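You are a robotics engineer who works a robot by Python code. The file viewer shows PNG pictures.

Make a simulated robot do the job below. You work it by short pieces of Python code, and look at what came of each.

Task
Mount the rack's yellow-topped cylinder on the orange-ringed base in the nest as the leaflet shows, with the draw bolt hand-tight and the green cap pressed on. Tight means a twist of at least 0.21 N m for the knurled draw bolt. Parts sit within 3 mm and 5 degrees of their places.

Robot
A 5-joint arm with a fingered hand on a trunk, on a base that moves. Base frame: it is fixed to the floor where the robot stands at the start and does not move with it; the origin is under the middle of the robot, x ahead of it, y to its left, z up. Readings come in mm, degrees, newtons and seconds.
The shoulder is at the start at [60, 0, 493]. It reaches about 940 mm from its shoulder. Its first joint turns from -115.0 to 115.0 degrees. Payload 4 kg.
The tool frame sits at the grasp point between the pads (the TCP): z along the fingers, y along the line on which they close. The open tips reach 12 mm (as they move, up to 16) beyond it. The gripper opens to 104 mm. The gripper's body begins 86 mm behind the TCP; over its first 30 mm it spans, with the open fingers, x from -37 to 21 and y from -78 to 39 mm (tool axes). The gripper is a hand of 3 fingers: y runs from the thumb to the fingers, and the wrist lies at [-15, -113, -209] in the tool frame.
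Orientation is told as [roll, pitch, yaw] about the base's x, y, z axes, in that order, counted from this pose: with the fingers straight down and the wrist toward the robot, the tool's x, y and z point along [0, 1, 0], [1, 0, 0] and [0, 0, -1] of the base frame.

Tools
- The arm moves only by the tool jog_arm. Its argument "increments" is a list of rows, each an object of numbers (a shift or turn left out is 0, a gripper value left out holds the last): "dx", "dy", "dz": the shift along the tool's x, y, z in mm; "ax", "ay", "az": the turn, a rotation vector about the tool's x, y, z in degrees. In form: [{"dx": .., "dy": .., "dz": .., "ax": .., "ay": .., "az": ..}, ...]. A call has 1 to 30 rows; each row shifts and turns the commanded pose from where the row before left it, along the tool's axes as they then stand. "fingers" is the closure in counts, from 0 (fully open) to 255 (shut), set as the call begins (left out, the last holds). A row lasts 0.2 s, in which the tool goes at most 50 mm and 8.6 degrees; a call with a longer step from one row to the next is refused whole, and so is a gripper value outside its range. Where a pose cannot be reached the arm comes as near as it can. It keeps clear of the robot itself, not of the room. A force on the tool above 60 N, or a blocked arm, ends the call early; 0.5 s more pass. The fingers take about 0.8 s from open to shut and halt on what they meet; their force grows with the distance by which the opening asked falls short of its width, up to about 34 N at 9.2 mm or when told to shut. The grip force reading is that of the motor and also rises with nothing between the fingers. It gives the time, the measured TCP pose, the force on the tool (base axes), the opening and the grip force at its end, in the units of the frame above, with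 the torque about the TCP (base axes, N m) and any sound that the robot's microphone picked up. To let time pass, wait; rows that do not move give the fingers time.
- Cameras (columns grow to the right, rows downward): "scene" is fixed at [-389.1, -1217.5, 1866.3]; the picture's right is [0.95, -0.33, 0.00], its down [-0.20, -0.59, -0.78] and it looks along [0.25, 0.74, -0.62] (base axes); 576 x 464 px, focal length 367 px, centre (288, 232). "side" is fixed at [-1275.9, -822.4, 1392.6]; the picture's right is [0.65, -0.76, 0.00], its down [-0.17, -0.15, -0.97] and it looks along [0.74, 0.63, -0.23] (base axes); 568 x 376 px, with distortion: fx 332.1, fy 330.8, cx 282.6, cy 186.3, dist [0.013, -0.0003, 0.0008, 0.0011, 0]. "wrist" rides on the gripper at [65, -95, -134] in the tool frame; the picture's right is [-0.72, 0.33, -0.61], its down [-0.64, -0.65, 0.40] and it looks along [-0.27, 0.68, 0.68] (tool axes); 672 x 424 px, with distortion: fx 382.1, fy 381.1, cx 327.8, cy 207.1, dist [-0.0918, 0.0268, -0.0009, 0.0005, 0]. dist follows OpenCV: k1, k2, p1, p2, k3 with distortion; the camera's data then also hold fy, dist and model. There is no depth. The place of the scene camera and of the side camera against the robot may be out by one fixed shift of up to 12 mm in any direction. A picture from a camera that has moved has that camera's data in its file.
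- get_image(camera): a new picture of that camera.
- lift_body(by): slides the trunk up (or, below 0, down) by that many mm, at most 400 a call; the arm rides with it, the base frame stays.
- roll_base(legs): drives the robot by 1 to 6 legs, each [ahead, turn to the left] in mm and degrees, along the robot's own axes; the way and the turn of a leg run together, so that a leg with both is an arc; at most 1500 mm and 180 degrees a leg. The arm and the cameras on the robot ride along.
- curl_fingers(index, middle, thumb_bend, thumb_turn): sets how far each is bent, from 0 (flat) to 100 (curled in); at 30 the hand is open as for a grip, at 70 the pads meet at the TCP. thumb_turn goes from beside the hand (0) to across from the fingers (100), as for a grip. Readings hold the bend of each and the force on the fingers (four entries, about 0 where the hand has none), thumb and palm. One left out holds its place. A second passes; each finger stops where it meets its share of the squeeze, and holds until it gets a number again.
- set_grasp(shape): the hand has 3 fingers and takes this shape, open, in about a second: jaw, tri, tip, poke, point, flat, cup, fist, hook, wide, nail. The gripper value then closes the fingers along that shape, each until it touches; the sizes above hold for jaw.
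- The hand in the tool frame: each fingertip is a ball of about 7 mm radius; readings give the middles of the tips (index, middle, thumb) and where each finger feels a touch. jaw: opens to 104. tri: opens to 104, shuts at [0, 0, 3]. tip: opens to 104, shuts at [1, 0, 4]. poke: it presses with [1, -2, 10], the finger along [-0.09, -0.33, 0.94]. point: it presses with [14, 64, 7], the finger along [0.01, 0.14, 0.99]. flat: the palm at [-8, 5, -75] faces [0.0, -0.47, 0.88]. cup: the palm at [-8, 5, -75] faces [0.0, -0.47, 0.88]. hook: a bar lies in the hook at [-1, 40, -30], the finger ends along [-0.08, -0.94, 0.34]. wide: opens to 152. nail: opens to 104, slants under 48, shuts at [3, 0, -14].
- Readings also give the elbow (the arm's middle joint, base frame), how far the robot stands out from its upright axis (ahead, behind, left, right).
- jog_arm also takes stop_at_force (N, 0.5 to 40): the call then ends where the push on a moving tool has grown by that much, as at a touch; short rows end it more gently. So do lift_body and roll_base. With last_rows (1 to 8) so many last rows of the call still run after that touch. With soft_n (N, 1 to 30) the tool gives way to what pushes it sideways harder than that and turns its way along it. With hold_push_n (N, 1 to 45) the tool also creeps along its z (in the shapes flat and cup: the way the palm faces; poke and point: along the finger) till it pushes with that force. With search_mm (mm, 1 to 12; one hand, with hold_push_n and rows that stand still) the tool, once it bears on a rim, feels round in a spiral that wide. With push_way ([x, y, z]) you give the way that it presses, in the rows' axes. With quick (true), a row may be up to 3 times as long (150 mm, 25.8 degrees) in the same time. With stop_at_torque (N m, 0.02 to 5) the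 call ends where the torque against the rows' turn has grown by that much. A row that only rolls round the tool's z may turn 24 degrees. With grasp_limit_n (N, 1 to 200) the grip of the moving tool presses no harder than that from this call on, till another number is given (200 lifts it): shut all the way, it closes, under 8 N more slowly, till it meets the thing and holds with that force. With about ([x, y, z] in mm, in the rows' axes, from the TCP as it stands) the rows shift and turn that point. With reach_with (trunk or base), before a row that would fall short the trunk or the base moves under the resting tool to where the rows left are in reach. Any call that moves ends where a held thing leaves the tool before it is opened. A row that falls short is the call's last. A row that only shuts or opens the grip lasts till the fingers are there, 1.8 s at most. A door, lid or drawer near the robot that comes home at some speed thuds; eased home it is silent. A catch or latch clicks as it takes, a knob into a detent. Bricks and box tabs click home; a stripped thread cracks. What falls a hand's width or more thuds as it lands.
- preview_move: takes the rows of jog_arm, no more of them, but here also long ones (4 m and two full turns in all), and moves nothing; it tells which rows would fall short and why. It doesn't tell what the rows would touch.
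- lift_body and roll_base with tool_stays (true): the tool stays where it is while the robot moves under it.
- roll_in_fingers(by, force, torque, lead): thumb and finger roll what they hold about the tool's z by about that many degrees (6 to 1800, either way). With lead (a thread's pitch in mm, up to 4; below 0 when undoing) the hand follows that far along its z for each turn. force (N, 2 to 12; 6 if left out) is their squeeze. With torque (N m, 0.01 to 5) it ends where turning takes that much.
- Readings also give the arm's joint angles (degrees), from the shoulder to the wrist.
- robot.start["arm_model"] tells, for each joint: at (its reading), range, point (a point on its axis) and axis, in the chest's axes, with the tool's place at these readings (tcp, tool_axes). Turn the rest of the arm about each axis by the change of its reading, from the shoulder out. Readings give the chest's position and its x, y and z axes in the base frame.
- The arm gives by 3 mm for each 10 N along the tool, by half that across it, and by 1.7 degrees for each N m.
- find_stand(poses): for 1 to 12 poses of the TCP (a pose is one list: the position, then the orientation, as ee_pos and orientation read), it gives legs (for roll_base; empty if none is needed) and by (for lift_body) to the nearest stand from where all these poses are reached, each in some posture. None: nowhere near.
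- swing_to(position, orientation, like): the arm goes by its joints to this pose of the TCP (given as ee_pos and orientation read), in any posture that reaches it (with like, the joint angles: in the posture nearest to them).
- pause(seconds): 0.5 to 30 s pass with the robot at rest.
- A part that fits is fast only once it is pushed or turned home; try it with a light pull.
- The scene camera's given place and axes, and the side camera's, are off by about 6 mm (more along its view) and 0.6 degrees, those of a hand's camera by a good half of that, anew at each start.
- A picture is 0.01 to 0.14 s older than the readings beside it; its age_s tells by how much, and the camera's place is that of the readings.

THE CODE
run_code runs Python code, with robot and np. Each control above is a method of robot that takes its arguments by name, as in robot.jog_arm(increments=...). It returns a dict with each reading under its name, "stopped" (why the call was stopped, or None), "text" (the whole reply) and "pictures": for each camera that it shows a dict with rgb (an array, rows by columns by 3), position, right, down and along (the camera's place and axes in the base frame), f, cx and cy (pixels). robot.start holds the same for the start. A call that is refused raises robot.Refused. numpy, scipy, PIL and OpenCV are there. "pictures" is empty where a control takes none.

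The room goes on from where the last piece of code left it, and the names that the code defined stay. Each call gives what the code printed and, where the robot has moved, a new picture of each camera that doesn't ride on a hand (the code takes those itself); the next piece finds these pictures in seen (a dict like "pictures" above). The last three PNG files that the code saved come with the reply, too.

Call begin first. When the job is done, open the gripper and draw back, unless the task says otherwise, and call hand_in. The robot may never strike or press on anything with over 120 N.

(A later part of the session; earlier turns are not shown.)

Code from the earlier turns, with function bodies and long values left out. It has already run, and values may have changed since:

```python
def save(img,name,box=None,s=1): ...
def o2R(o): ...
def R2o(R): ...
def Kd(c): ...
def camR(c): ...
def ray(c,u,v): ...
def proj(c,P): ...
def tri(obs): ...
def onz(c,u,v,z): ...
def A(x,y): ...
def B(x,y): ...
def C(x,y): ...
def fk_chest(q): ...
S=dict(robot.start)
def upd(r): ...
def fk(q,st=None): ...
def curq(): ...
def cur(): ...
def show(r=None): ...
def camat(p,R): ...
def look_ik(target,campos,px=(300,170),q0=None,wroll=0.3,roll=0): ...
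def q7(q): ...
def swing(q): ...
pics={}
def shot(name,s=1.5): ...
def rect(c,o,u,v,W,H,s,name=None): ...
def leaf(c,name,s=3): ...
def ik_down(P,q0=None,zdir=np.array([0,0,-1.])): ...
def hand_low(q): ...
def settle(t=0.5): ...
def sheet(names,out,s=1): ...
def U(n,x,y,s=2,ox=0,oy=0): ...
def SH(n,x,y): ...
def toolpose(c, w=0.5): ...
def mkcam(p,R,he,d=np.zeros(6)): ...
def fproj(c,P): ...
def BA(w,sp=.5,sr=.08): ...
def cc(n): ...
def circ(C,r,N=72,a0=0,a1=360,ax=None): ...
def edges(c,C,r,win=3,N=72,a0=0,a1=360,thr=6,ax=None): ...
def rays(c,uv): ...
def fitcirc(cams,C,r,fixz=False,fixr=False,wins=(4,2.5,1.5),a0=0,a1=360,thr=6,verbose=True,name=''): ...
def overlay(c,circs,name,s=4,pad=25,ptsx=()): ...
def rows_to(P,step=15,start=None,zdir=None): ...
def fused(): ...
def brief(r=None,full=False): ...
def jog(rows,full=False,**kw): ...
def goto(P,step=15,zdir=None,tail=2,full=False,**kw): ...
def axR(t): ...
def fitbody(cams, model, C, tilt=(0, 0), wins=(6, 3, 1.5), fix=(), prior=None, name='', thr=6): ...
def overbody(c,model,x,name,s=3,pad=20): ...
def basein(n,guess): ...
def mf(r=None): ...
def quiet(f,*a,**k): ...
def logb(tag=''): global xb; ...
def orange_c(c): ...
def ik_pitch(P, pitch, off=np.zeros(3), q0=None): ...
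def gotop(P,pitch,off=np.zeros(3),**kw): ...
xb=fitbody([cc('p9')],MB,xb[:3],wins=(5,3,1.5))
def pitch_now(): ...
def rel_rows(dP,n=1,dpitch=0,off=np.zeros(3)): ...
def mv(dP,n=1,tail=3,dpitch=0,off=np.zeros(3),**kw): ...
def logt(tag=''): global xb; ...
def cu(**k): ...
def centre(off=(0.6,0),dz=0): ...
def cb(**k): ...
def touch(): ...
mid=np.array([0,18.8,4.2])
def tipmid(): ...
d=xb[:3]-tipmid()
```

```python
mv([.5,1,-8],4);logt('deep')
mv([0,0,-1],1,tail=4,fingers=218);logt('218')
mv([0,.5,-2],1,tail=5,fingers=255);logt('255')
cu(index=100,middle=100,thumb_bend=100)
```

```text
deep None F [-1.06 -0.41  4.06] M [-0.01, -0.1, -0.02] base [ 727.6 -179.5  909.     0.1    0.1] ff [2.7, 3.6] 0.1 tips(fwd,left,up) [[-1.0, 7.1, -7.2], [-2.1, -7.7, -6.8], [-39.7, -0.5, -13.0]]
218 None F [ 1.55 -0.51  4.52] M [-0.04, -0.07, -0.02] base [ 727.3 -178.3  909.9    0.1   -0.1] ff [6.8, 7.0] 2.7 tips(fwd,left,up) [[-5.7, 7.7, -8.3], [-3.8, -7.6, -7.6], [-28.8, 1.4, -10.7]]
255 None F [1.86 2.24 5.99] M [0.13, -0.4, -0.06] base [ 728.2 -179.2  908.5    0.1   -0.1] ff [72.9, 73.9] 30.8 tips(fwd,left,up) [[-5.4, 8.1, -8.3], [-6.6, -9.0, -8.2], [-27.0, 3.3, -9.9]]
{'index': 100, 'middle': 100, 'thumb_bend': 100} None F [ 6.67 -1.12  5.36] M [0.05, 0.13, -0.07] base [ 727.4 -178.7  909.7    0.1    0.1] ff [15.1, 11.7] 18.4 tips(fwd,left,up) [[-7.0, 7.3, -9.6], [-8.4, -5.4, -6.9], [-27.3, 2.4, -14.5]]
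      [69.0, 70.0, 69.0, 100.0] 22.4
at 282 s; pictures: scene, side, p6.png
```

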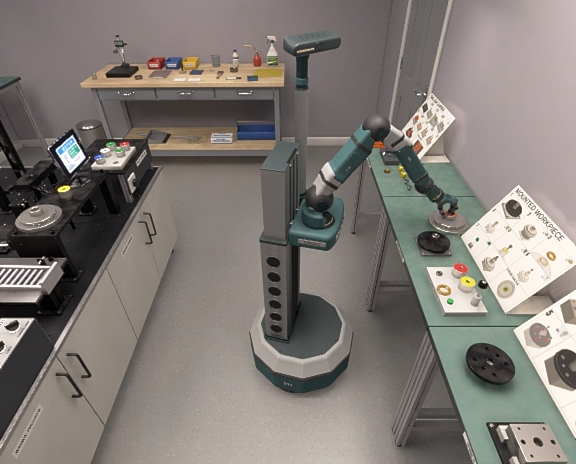

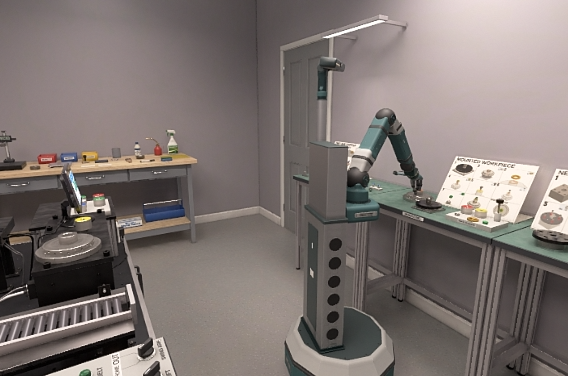

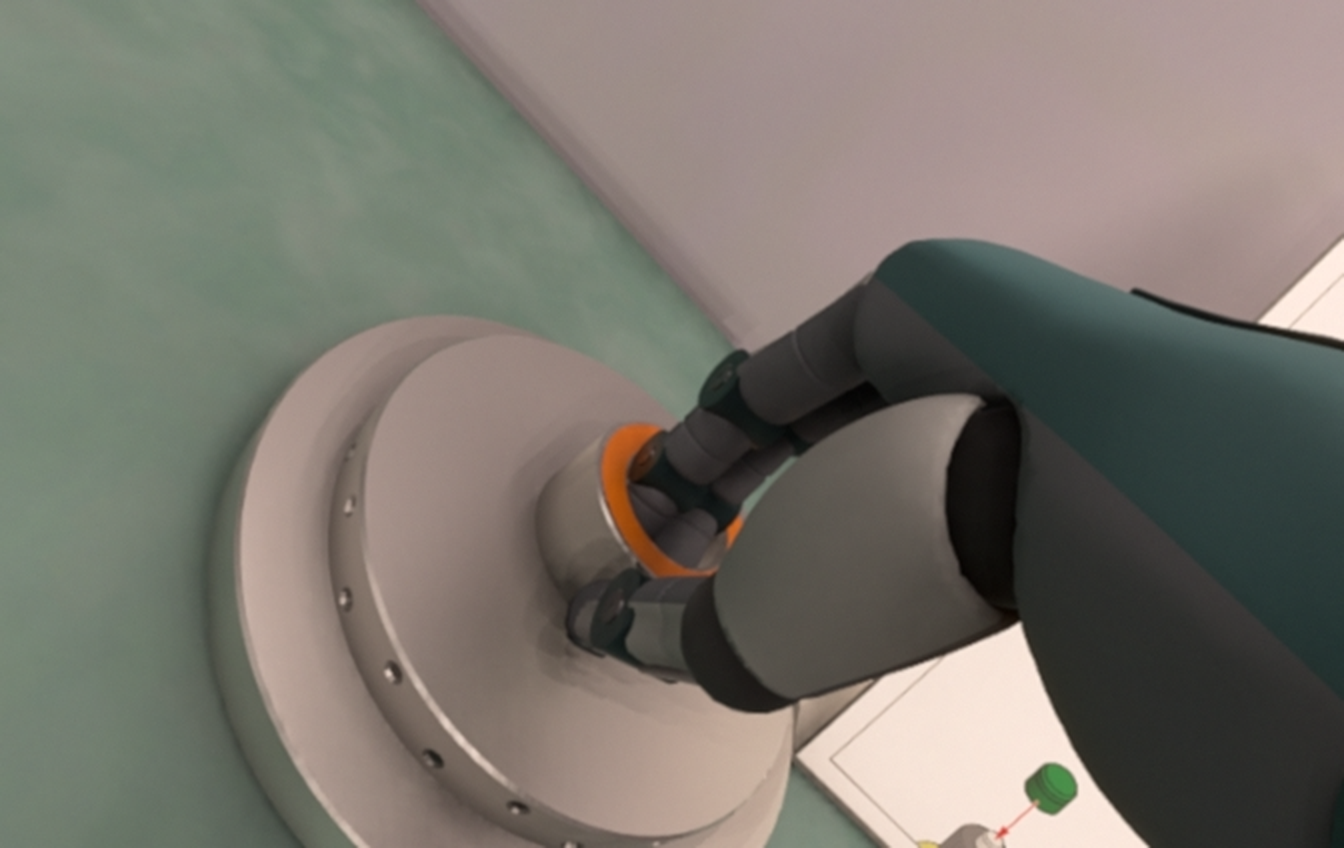

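```python
mv([0,0,0],1,tail=5,fingers=212);logt('212');print(S['shape'],S['finger_gap'])
for f in (224,234,244,255):
    mv([0,0,0],1,tail=6,fingers=f);logt(f);print('   ',S['finger_gap'],S['grasp_force'],S['bend'],touch())
    if S['finger forces'][0]+S['finger forces'][1]>75: break
```

```text
212 None F [ 2.99 -1.85  4.32] M [0.08, 0.04, -0.03] base [ 728.1 -179.3  909.6    0.1    0.1] ff [3.4, 0.0] 5.7 tips(fwd,left,up) [[-5.0, 5.7, -8.7], [-5.7, -3.8, -8.7], [-33.6, 2.4, -14.7]]
tri 17.9
224 None F [-0.08 -0.88  3.31] M [-0.02, -0.04, 0.0] base [ 727.5 -179.7  909.2    0.1   -0. ] ff [11.7, 10.9] 5.7 tips(fwd,left,up) [[-4.1, 7.3, -8.9], [-6.5, -7.1, -9.1], [-29.0, 1.8, -14.2]]
    15.1 8.8 [64.0, 66.0, 65.0, 100.0] ['touch: [[11.8, 16.7, 0.7], [-11.8, 9.5, 2.9], [-0.1, -3.3, 3.3]]']
234 None F [-0.24 -0.65  3.25] M [0.04, 0.0, -0.08] base [ 727.5 -179.7  909.     0.    -0.1] ff [12.4, 10.0] 13.9 tips(fwd,left,up) [[-5.7, 7.8, -9.4], [-6.7, -7.7, -9.1], [-28.7, 1.5, -13.7]]
    13.3 17.4 [65.0, 66.0, 67.0, 100.0] ['touch: [[11.8, 13.8, 2.4], [-9.4, 10.8, 1.9], [-0.6, -4.4, 2.5]]']
244 None F [-1.26 -0.22  2.68] M [-0.03, -0.01, 0.14] base [ 727.3 -179.2  908.3    0.2    0. ] ff [25.0, 24.9] 24.8 tips(fwd,left,up) [[-6.0, 7.8, -10.2], [-6.8, -6.4, -9.4], [-27.4, 1.4, -12.5]]
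    12.4 29.2 [66.0, 66.0, 67.0, 100.0] ['touch: [[9.9, 12.9, 1.5], [-11.8, 9.8, 2.4], [-0.3, -3.5, 2.0]]']
255 None F [-1.92  0.1   2.2 ] M [0.06, 0.04, -0.12] base [ 727.7 -179.1  909.     0.1   -0. ] ff [16.0, 13.1] 29.9 tips(fwd,left,up) [[-6.7, 7.6, -9.7], [-8.4, -5.3, -9.3], [-26.9, 0.6, -12.4]]
    11.4 34.3 [66.0, 67.0, 67.0, 100.0] ['touch: [[9.1, 11.0, 1.7], [-7.4, 9.0, 0.3], [0.0, -3.0, 2.5]]']
at 291 s; pictures: scene, side, p6.png
```

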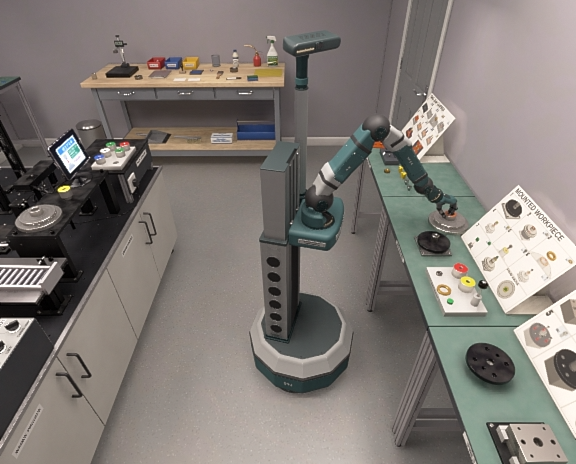

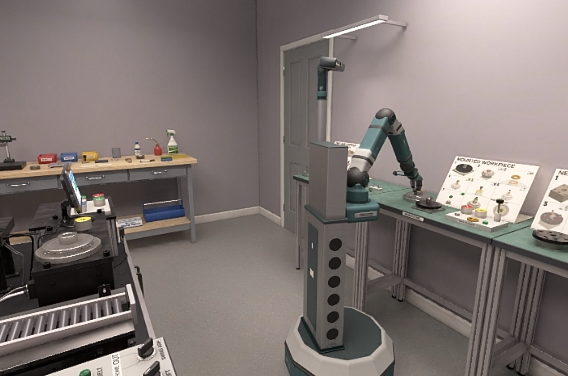

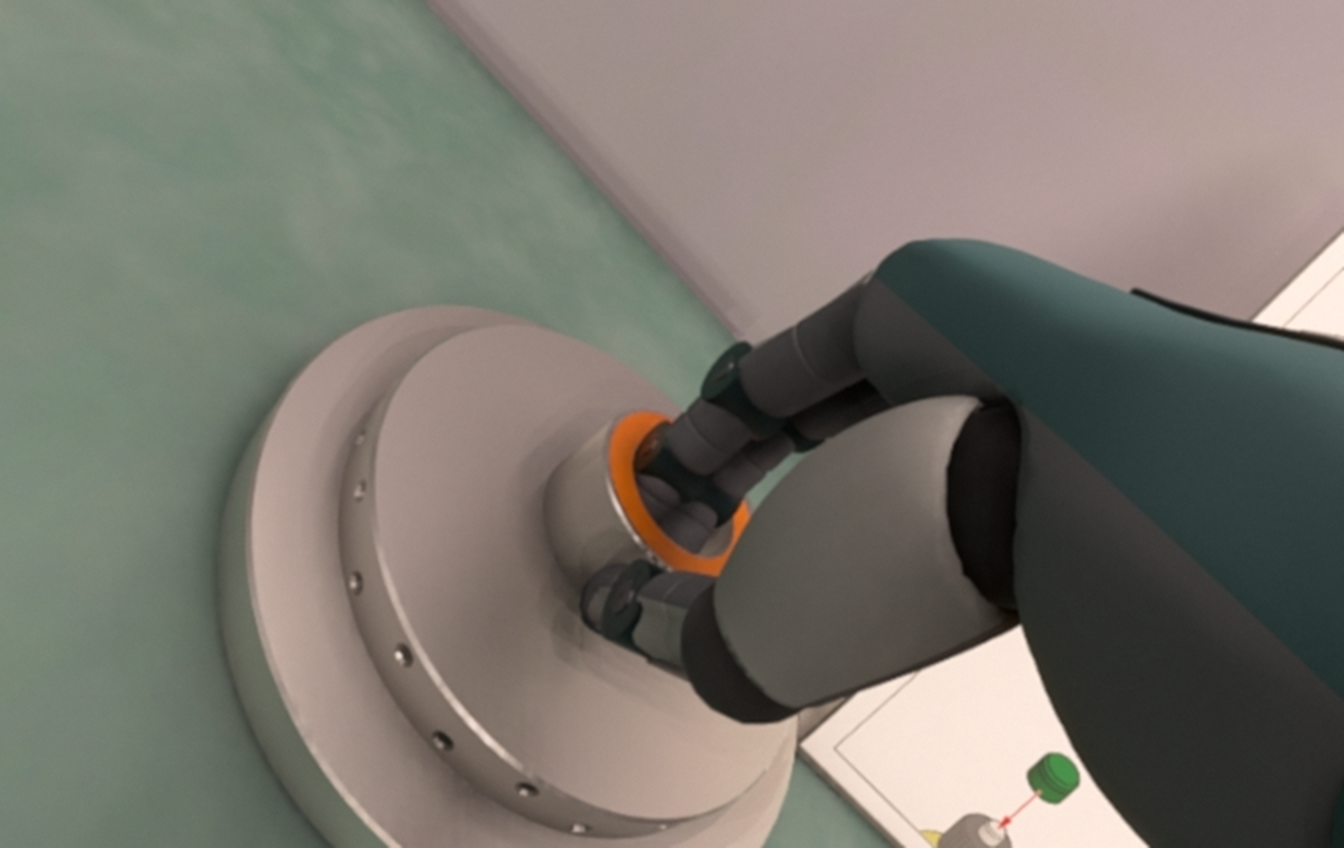

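```python
for i in range(3): settle(.5);print(S['finger forces'])
cu(index=100)
```

```text
[16.1, 13.1, 0.1, 0.0, 29.9, 0.0]
[16.1, 13.1, 0.0, 0.0, 29.9, 0.1]
[15.8, 14.2, 0.0, 0.0, 29.5, 0.0]
{'index': 100} None F [-1.12  1.01  1.62] M [0.04, 0.11, -0.06] base [ 728.1 -178.9  909.5    0.2    0.1] ff [18.3, 14.5] 31.2 tips(fwd,left,up) [[-7.6, 5.3, -10.4], [-8.0, -5.2, -9.7], [-28.1, 1.9, -11.8]]
      [67.0, 68.0, 67.0, 100.0] 32.5
at 294 s; pictures: scene, side, p6.png
```

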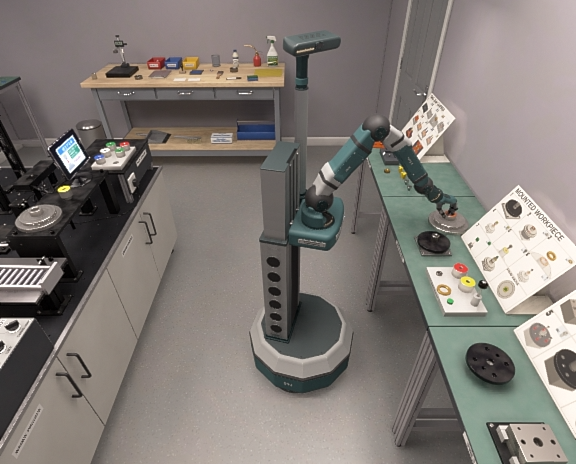

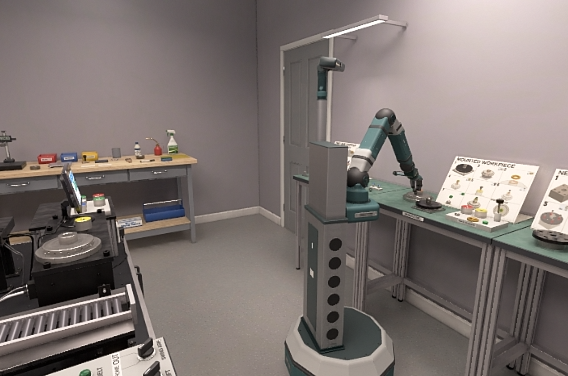

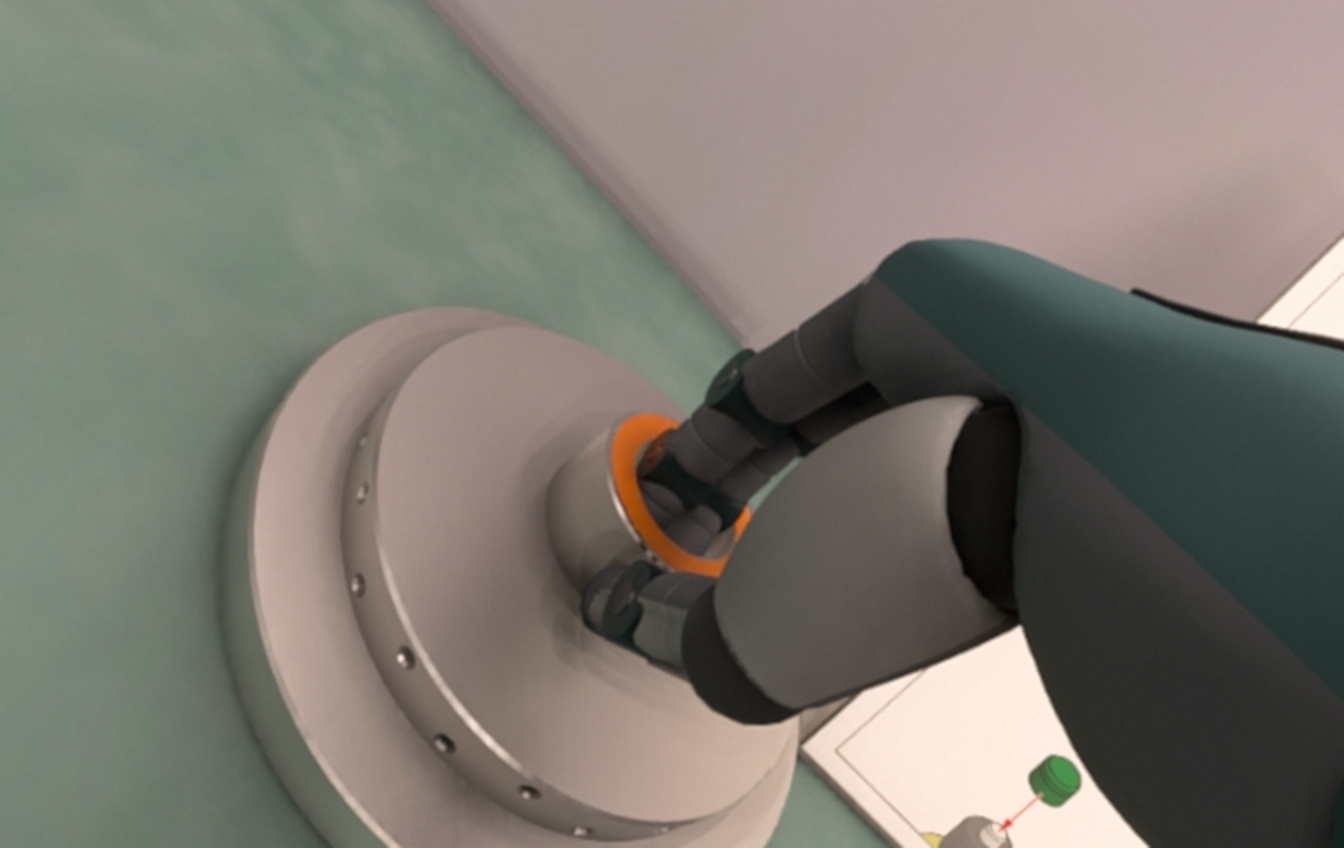

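```python
def reseat(pitch=12,depth=7.5,fwd=0):
    global mid
    mv([0,0,0],1,tail=4,fingers=200)
    mv([0,0,24],6)
    mv([0,0,0],1,tail=4,fingers=150)
    mv([0,0,0],1,tail=7,fingers=198);print(S['shape'],S['fingertips'])
    mid=np.array([0,18.8-fwd,4.2])
    if abs(pitch-pitch_now())>1: gotop([xb[0],xb[1],925],pitch,mid,step=8,tail=3)
    logt('above')
    d=xb[:3]-tipmid();d[2]+=5;mv(d,4);logt('mouth')
    d=xb[:3]-tipmid();d[2]-=depth;mv(d,5);logt('in')
reseat()
mv([0,0,-1],1,tail=4,fingers=218);logt('218')
mv([0,0,-2],1,tail=5,fingers=255,grasp_limit_n=24);logt('255');print(S['grasp_force'],touch())
```

```text
tri [[7.5, 19.7, 2.8], [-9.8, 18.2, 4.0], [0.0, -18.9, 3.3]]
above None F [-0.05  0.09  0.2 ] M [-0.04, 0.0, 0.03] base [ 727.  -179.3  908.8    0.1    0. ] ff [0.0, 0.0] 0.0 tips(fwd,left,up) [[0.1, 9.2, 14.4], [-1.1, -8.1, 12.9], [-37.5, 1.7, 5.8]]
mouth None F [ 0.14 -0.18  0.23] M [0.02, 0.02, 0.01] base [ 726.5 -179.4  909.    -0.1   -0.3] ff [0.0, 0.1] 0.0 tips(fwd,left,up) [[0.8, 7.8, 7.2], [-0.4, -9.5, 5.7], [-36.9, 0.3, -1.1]]
in None F [-1.33  0.21  5.7 ] M [-0.08, -0.17, -0.02] base [ 727.8 -179.7  909.    -0.1   -0. ] ff [4.3, 5.6] 0.0 tips(fwd,left,up) [[-1.3, 8.5, -6.4], [-1.4, -8.2, -6.9], [-37.1, -0.4, -13.2]]
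218 None F [-0.51  0.79  3.75] M [-0.07, -0.09, 0.09] base [ 727.6 -179.   909.3    0.1    0. ] ff [4.8, 8.7] 3.0 tips(fwd,left,up) [[-5.1, 8.5, -7.7], [-5.1, -7.5, -7.3], [-30.1, -0.3, -10.7]]
255 None F [-2.16  1.88  7.95] M [-0.06, -0.07, 0.04] base [ 727.  -179.3  908.9   -0.    -0.2] ff [11.7, 12.9] 20.3 tips(fwd,left,up) [[-6.4, 8.2, -8.2], [-5.9, -7.8, -8.2], [-27.8, 1.4, -10.3]]
24.1 ['touch: [[10.3, 9.7, 1.9], [-11.2, 10.6, 2.0], [0.0, -5.2, 1.8]]']
at 308 s; pictures: scene, side, p6.png
```

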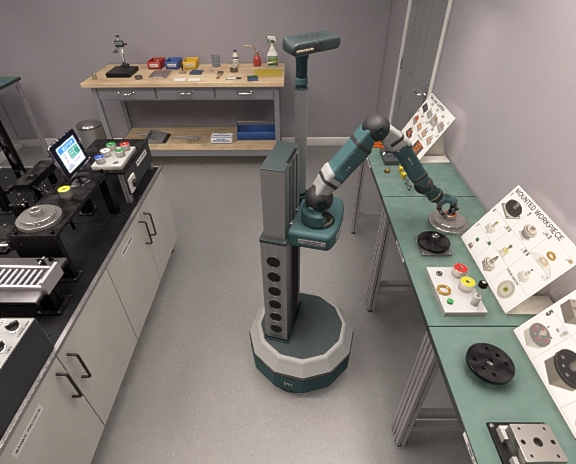

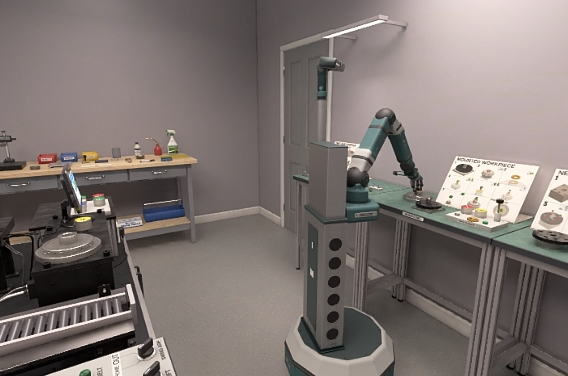

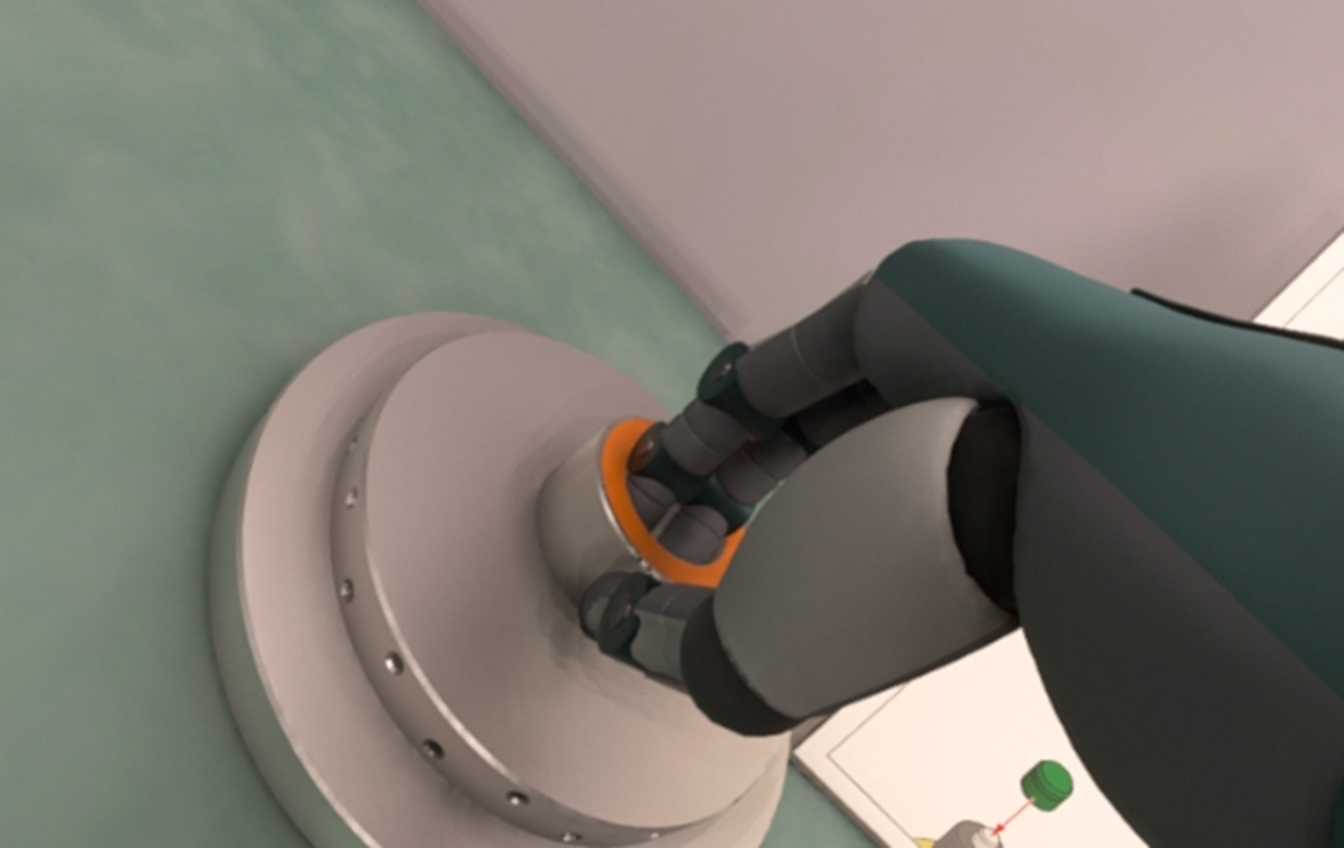

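```python
mv([0,0,1],1,tail=6,fingers=255,grasp_limit_n=200);logt('255');print(S['grasp_force'],touch())
for i in range(2): settle(.5);print(S['finger forces'])
```

```text
255 None F [-2.05  0.88  5.79] M [0.04, -0.03, -0.06] base [ 727.2 -179.6  908.9   -0.2   -0.4] ff [15.3, 12.6] 29.3 tips(fwd,left,up) [[-6.7, 7.4, -8.3], [-7.0, -7.7, -8.0], [-28.1, 0.6, -10.3]]
33.9 ['touch: [[10.1, 10.7, 2.8], [-9.5, 9.1, 2.3], [0.6, -4.7, 1.8]]']
[15.2, 12.5, 0.0, 0.0, 29.2, 0.1]
[15.5, 12.4, 0.0, 0.1, 29.3, 0.0]
at 311 s; pictures: scene, side, p6.png
```

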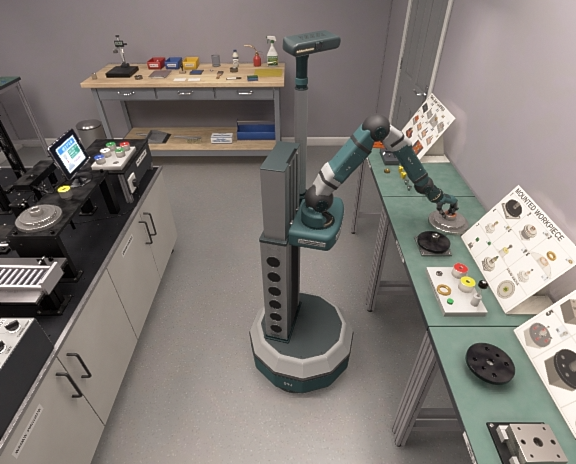

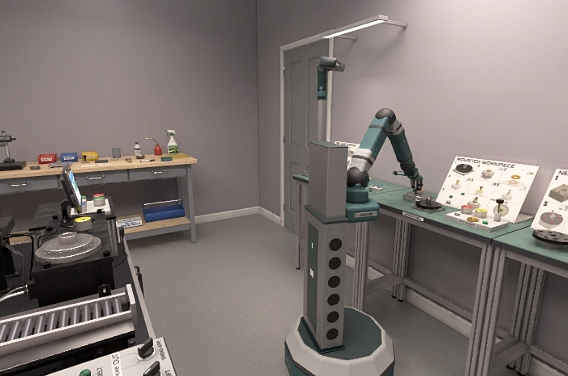

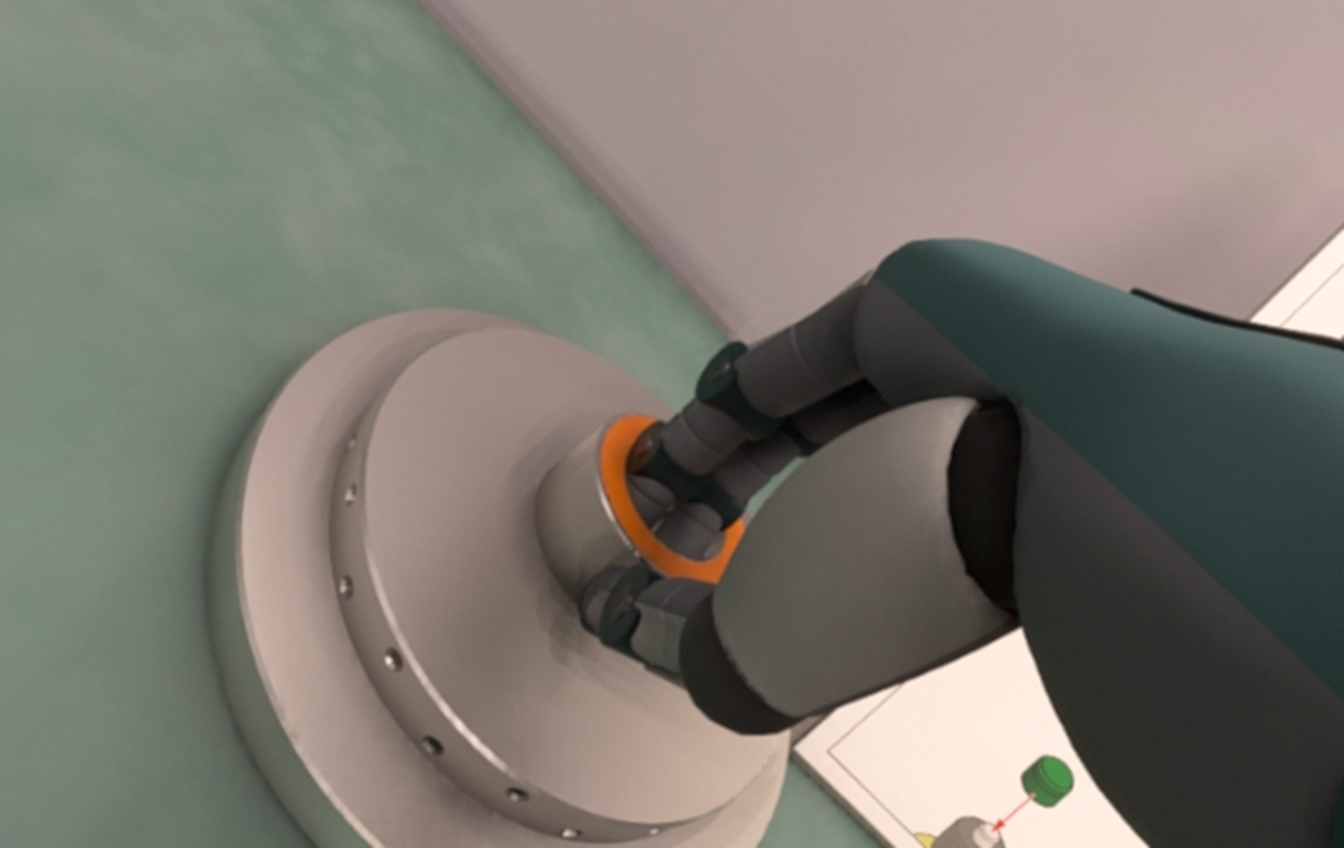

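```python
mv([0,0,0],1,tail=4,fingers=200)
mv([0,0,26],6)
mv([0,0,0],1,tail=4,fingers=150)
upd(robot.curl_fingers(index=56,middle=56,thumb_bend=54));settle(.5)
upd(robot.curl_fingers(index=64,middle=64,thumb_bend=60));settle(.5);print(S['bend'],S['fingertips'])
mid=np.array([-2.7,15.2,3.8])
logt('above')
d=xb[:3]-tipmid();d[2]+=6;mv(d,4);logt('mouth')
d=xb[:3]-tipmid();d[2]-=2;mv(d,5);logt('in')
d=xb[:3]-tipmid();d[2]-=8;mv(d,4);logt('in');print(touch())
```

```text
[63.0, 64.0, 61.0, 100.0] [[6.3, 15.0, 3.6], [-11.3, 15.4, 4.7], [1.3, -21.7, 3.2]]
above None F [-0.41  0.44 -0.08] M [0.0, 0.02, 0.0] base [ 728.3 -178.7  908.9   -0.1   -0.2] ff [0.0, 0.1] 0.0 tips(fwd,left,up) [[-3.7, 5.2, 14.8], [-3.0, -12.4, 13.8], [-39.7, 0.2, 7.7]]
mouth None F [ 0.11 -0.39 -0.02] M [-0.01, -0.02, 0.01] base [ 727.2 -178.8  909.7    0.1    0. ] ff [0.0, 0.0] 0.0 tips(fwd,left,up) [[0.1, 8.3, 6.4], [0.7, -9.3, 5.4], [-35.9, 3.3, -0.8]]
in None F [-0.01 -1.58  0.32] M [-0.01, -0.01, -0.05] base [ 728.5 -178.9  909.    -0.    -0.1] ff [2.2, 0.0] 0.0 tips(fwd,left,up) [[1.2, 9.8, -2.5], [-0.4, -8.0, -2.6], [-35.7, 4.4, -8.6]]
in None F [-5.67 -0.07  4.95] M [-0.03, -0.07, 0.07] base [ 728.4 -178.4  909.5    0.    -0.1] ff [4.1, 6.8] 0.0 tips(fwd,left,up) [[0.3, 9.2, -5.2], [-2.0, -8.8, -3.8], [-35.9, 5.0, -12.8]]
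['touch: [[10.0, 20.6, -0.1], [-18.2, 24.1, 1.3], -]']
at 324 s; pictures: scene, side, p6.png
```

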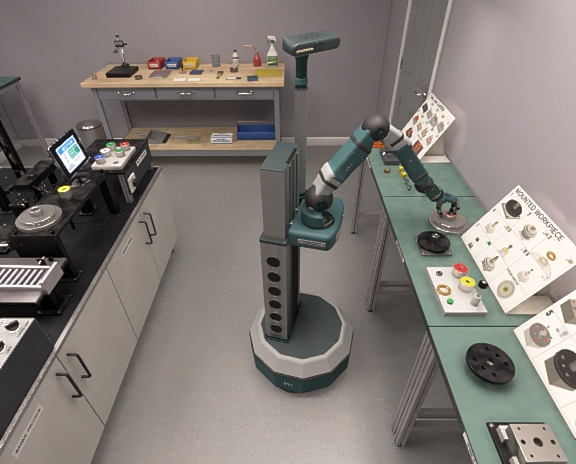

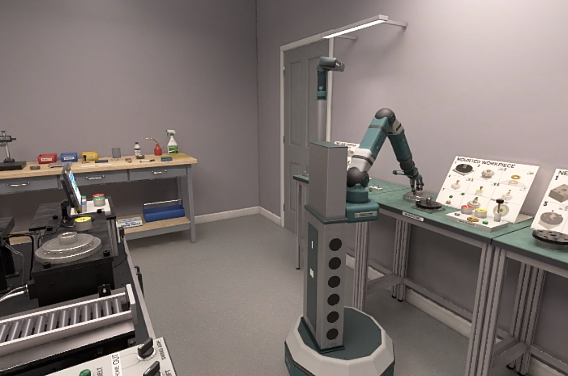

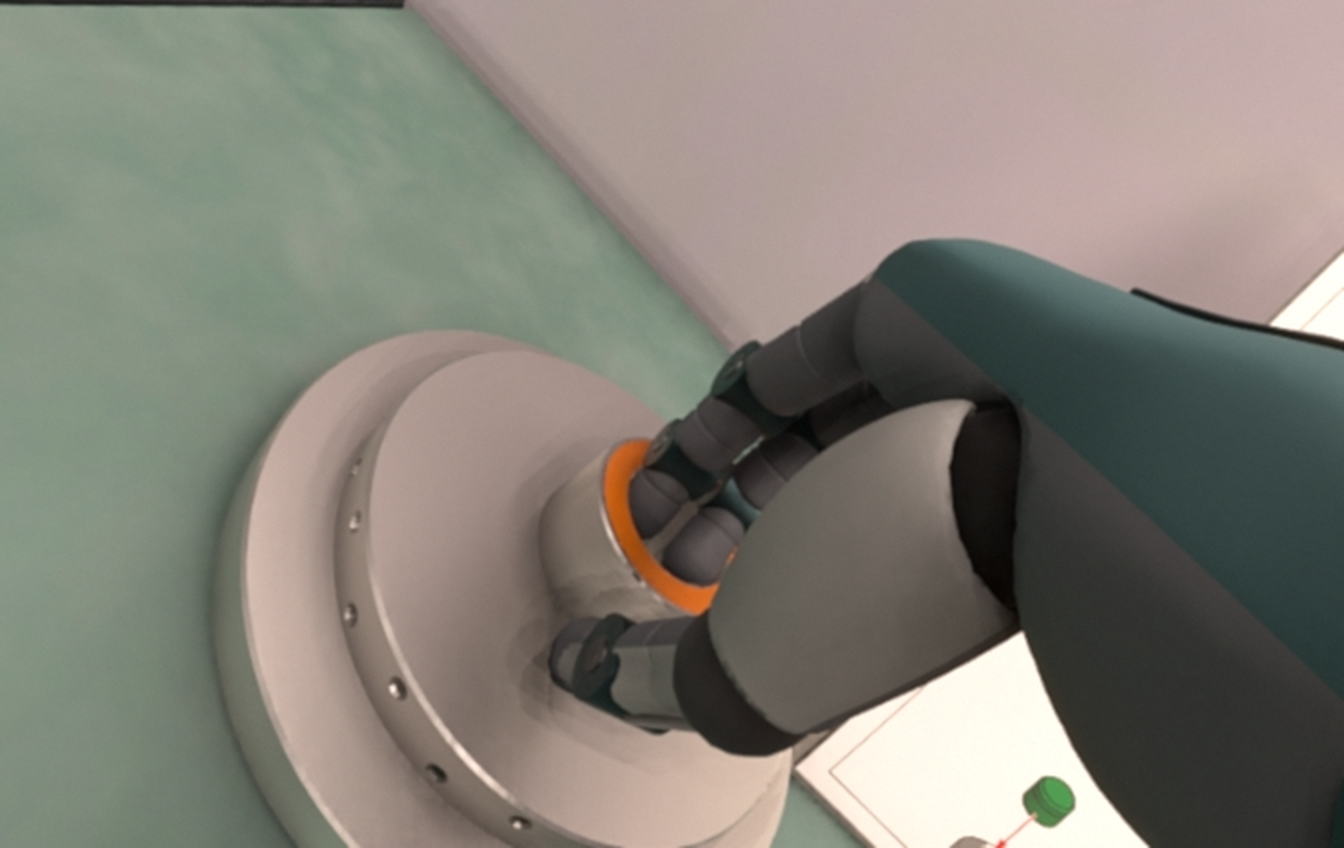

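```python
mv([-4,0.5,-0.5],3);logt('back');print(touch())
cu(index=100,middle=100,thumb_bend=100);print(touch())
cu(index=100);print(touch())
```

```text
back None F [-0.05  1.    3.37] M [-0.04, 0.01, 0.0] base [ 727.8 -179.2  909.6    0.1    0.1] ff [6.6, 5.3] 0.0 tips(fwd,left,up) [[-2.1, 9.1, -7.5], [-6.8, -8.9, -8.1], [-35.9, 2.9, -14.0]]
['touch: [[12.3, 13.6, 1.0], [-12.9, 6.8, 4.5], -]']
{'index': 100, 'middle': 100, 'thumb_bend': 100} None F [-7.88 -0.48 -0.02] M [-0.07, -0.16, 0.07] base [ 728.1 -179.6  909.    -0.1   -0.3] ff [22.6, 16.6] 36.0 tips(fwd,left,up) [[-7.2, 8.7, -10.9], [-8.1, -6.2, -12.6], [-25.9, 7.5, -8.5]]
      [64.0, 64.0, 66.0, 100.0] 38.0
['touch: [[9.1, 14.2, 5.8], [-11.1, 11.3, 4.4], [3.6, 1.1, -1.8]]']
{'index': 100} None F [-7.17  1.18 -0.02] M [-0.13, -0.17, 0.07] base [ 728.8 -179.5  909.2    0.1   -0.1] ff [23.2, 16.5] 36.5 tips(fwd,left,up) [[-7.7, 8.7, -11.1], [-8.5, -6.2, -12.8], [-26.3, 8.1, -8.4]]
      [64.0, 63.0, 66.0, 100.0] 38.3
['touch: [[9.3, 14.4, 6.2], [-10.4, 11.4, 5.2], [4.7, 1.1, -1.9]]']
at 329 s; pictures: scene, side, p6.png
```

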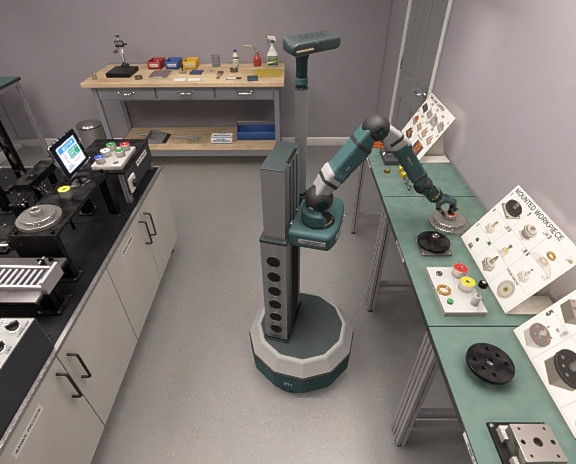

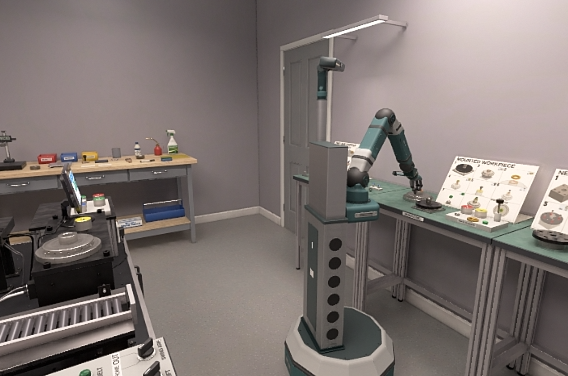

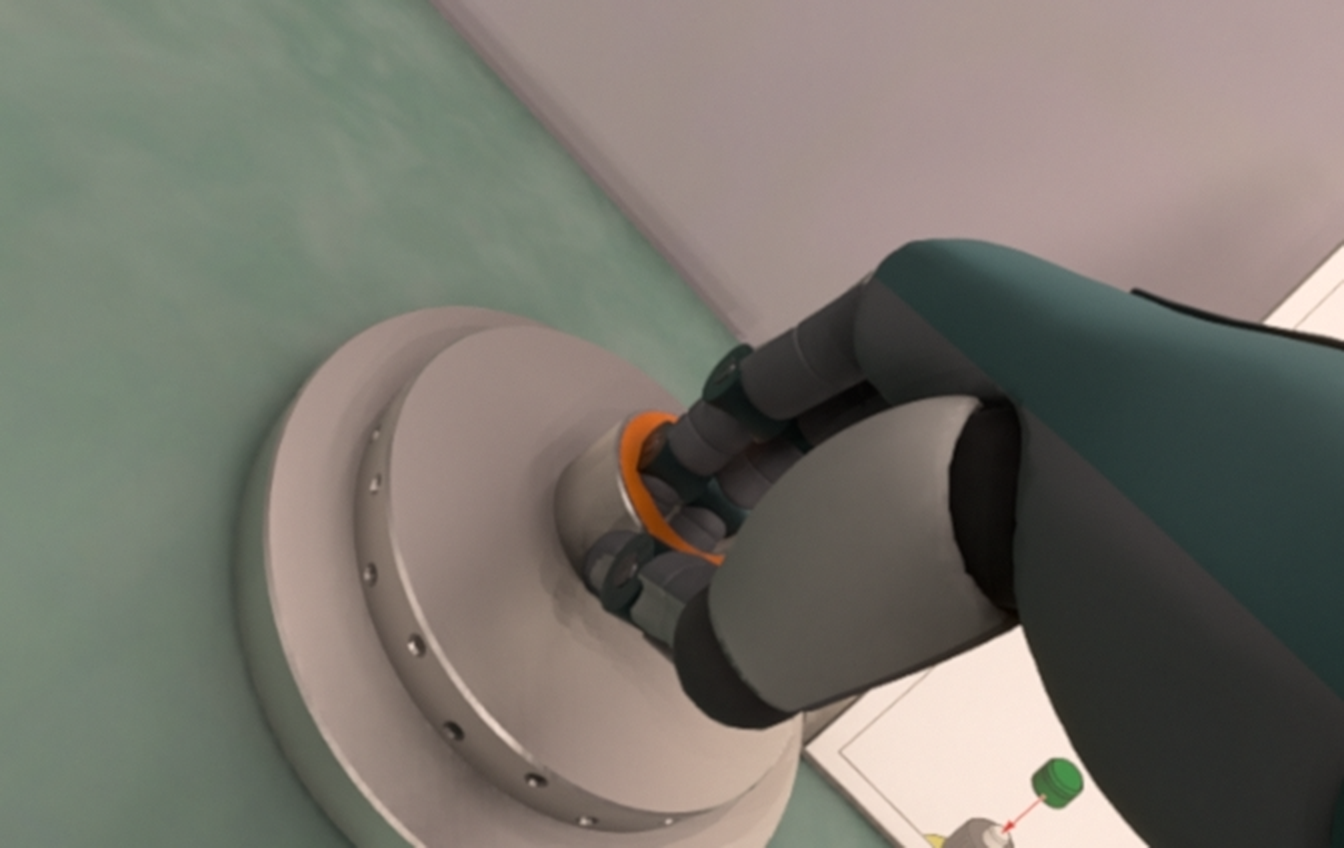

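```python
mv([3,0,0],2,tail=4,fingers=200);logt('open')
mv([0,0,26],6);logt('out')
gotop([xb[0],xb[1],975],0,step=10)
r=upd(robot.set_grasp(shape='wide'));print(r['finger_gap'],r['fingertips'],r['bend'])
for f in (0,20,35,50,70):
    r=upd(robot.jog_arm(increments=[{}]*5,fingers=f));print(f,r['finger_gap'],r['fingertips'],r['bend'])
r=upd(robot.jog_arm(increments=[{}]*5,fingers=0))
logt('wide')
```

```text
open None F [-6.1  -0.37  2.6 ] M [-0.03, -0.1, -0.09] base [ 729.6 -179.3  909.3    0.1    0. ] ff [5.6, 2.9] 0.0 tips(fwd,left,up) [[-0.1, 8.2, -5.3], [-1.0, -7.7, -5.7], [-33.2, 2.3, -10.3]]
out None F [ 0.09 -0.43 -0.01] M [0.05, 0.01, 0.01] base [ 730.4 -180.1  909.4   -0.    -0.1] ff [0.0, 0.1] 0.1 tips(fwd,left,up) [[1.5, 10.5, 17.6], [1.5, -5.7, 16.8], [-34.7, 2.2, 10.9]]
stop None p [729.3, -177.1, 975.2] o [0.1, -0.2, -10.3] F [-0.2, 1.0, -0.5] M [-0.01, 0.02, -0.05] gap 21.9 gf 0.1
    ['mean force: [-0.09, -0.09, 0.09]', "joints allow a turn about the tool's z of: [0.0, 0.0]"]
148.9 [[6.0, 80.5, -13.0], [-10.2, 80.9, -11.3], [-2.1, -83.0, -13.4]] [15.0, 17.0, 0.0, 100.0]
0 151.8 [[5.9, 82.1, -14.7], [-10.9, 83.1, -12.3], [0.1, -84.1, -14.7]] [14.0, 16.0, 0.0, 100.0]
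20 140.0 [[5.2, 76.8, -9.4], [-10.6, 77.1, -7.6], [-0.2, -77.4, -8.4]] [19.0, 20.0, 0.0, 100.0]
35 131.0 [[5.6, 71.9, -5.5], [-10.7, 71.9, -3.7], [0.0, -73.0, -5.5]] [23.0, 23.0, 0.0, 100.0]
50 123.0 [[5.8, 67.7, -3.2], [-11.7, 67.8, -1.7], [1.1, -69.2, -4.6]] [26.0, 25.0, 0.0, 98.0]
70 112.4 [[6.1, 61.7, 1.0], [-10.8, 62.2, 2.4], [0.2, -62.9, 0.0]] [29.0, 29.0, 38.0, 97.0]
wide None F [-0.1  -0.06  0.09] M [0.04, 0.0, -0.02] base [ 729.9 -178.1  908.8   -0.1   -0.2] ff [0.0, 0.0] 0.1 tips(fwd,left,up) [[81.2, 7.6, 81.0], [82.1, -9.7, 79.2], [-84.1, 0.3, 81.7]]
at 346 s; pictures: scene, side, p6.png
```

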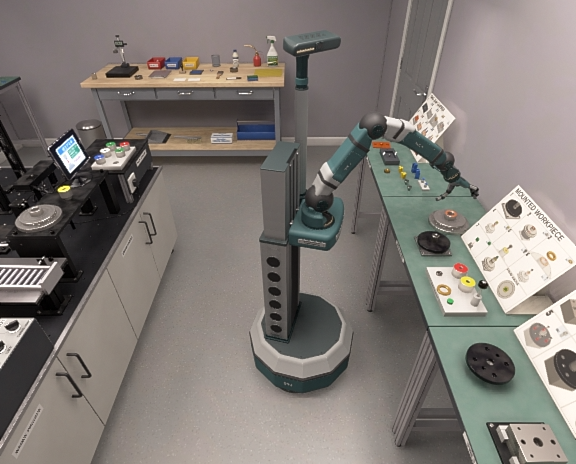

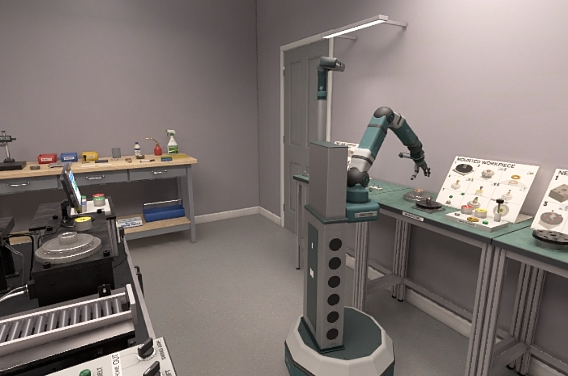

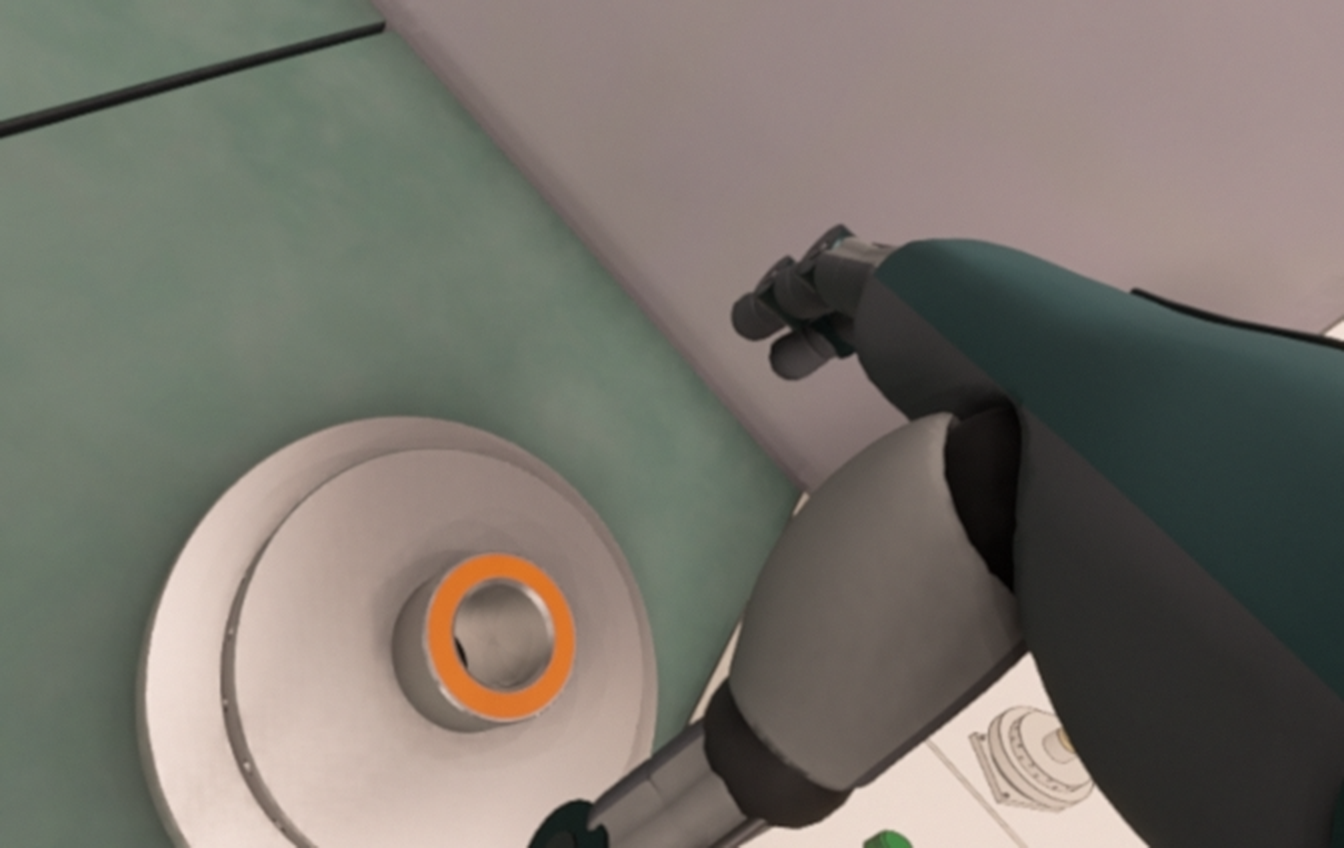

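```python
upd(robot.set_grasp(shape='tri'))
mv([0,0,0],1,tail=5,fingers=150)
def seat_curl(pitch=16,r_tcp=15.5,lat=2.2,thumb_z=-15,b=(63,63,60)):
    global mid
    upd(robot.curl_fingers(index=56,middle=56,thumb_bend=54));settle(.5)
    upd(robot.curl_fingers(index=b[0],middle=b[1],thumb_bend=b[2]));settle(.5);print(S['bend'],S['fingertips'])
    mid=np.array([-lat,16.2,3.8])
    gotop([xb[0],xb[1],928],pitch,mid,step=8,tail=3);logt('above')
    d=xb[:3]-tipmid();d[2]+=5;mv(d,4);logt('mouth')
    d=xb[:3]-tipmid();d[2]-=1;mv(d,4);logt('in')
    p,R=toolpose(pics['p6']);fw=np.array([R[0,1],R[1,1],0]);fw/=np.linalg.norm(fw);lf=np.cross([0,0,1],fw)
    th=p+R@np.array(S['fingertips'][2])
    d=xb[:3]-fw*r_tcp+lf*lat-p;d[2]=xb[2]+thumb_z-th[2];print(d);mv(d,4);logt('seat');print(touch())
seat_curl()
```

```text
[62.0, 63.0, 61.0, 100.0] [[5.7, 17.1, 3.9], [-11.2, 15.7, 4.6], [0.2, -20.4, 2.7]]
stop None p [714.2, -174.6, 927.6] o [-0.1, -15.8, -10.1] F [0.3, -0.4, 0.5] M [0.02, -0.02, -0.01] gap 22.9 gf 0.0
    ['mean force: [-0.18, 0.1, 0.13]', "joints allow a turn about the tool's z of: [0.0, 0.0]"]
above None F [-0.18  0.1   0.13] M [0.02, -0.02, -0.01] base [ 729.5 -179.7  909.3   -0.1   -0.1] ff [0.0, 0.0] 0.1 tips(fwd,left,up) [[1.6, 7.7, 18.9], [0.4, -9.2, 17.9], [-34.8, 2.2, 9.9]]
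mouth None F [-0.04  0.11  0.09] M [0.02, -0.02, -0.01] base [ 729.2 -179.   908.4   -0.1    0. ] ff [0.1, 0.1] 0.0 tips(fwd,left,up) [[1.8, 7.2, 4.9], [0.6, -9.7, 3.9], [-34.6, 1.7, -4.1]]
in None F [ 0.25 -0.37  0.33] M [-0.01, 0.03, -0.03] base [ 730.2 -178.4  908.9   -0.     0. ] ff [1.1, 1.4] 0.0 tips(fwd,left,up) [[-0.8, 7.8, -1.0], [-1.1, -10.2, -0.7], [-36.3, 2.4, -9.1]]
[ 1.826 -0.36  -5.886]
seat None F [-2.28  1.01  3.71] M [-0.05, -0.06, -0.05] base [ 728.3 -179.1  908.7   -0.5   -0.7] ff [7.2, 6.2] 1.7 tips(fwd,left,up) [[1.3, 7.9, -4.2], [-0.8, -8.8, -4.9], [-35.2, 2.7, -14.3]]
['touch: [[12.6, 20.5, 1.3], [-15.3, 26.4, 2.5], [4.7, -23.3, 12.5]]']
at 359 s; pictures: scene, side, p6.png
```

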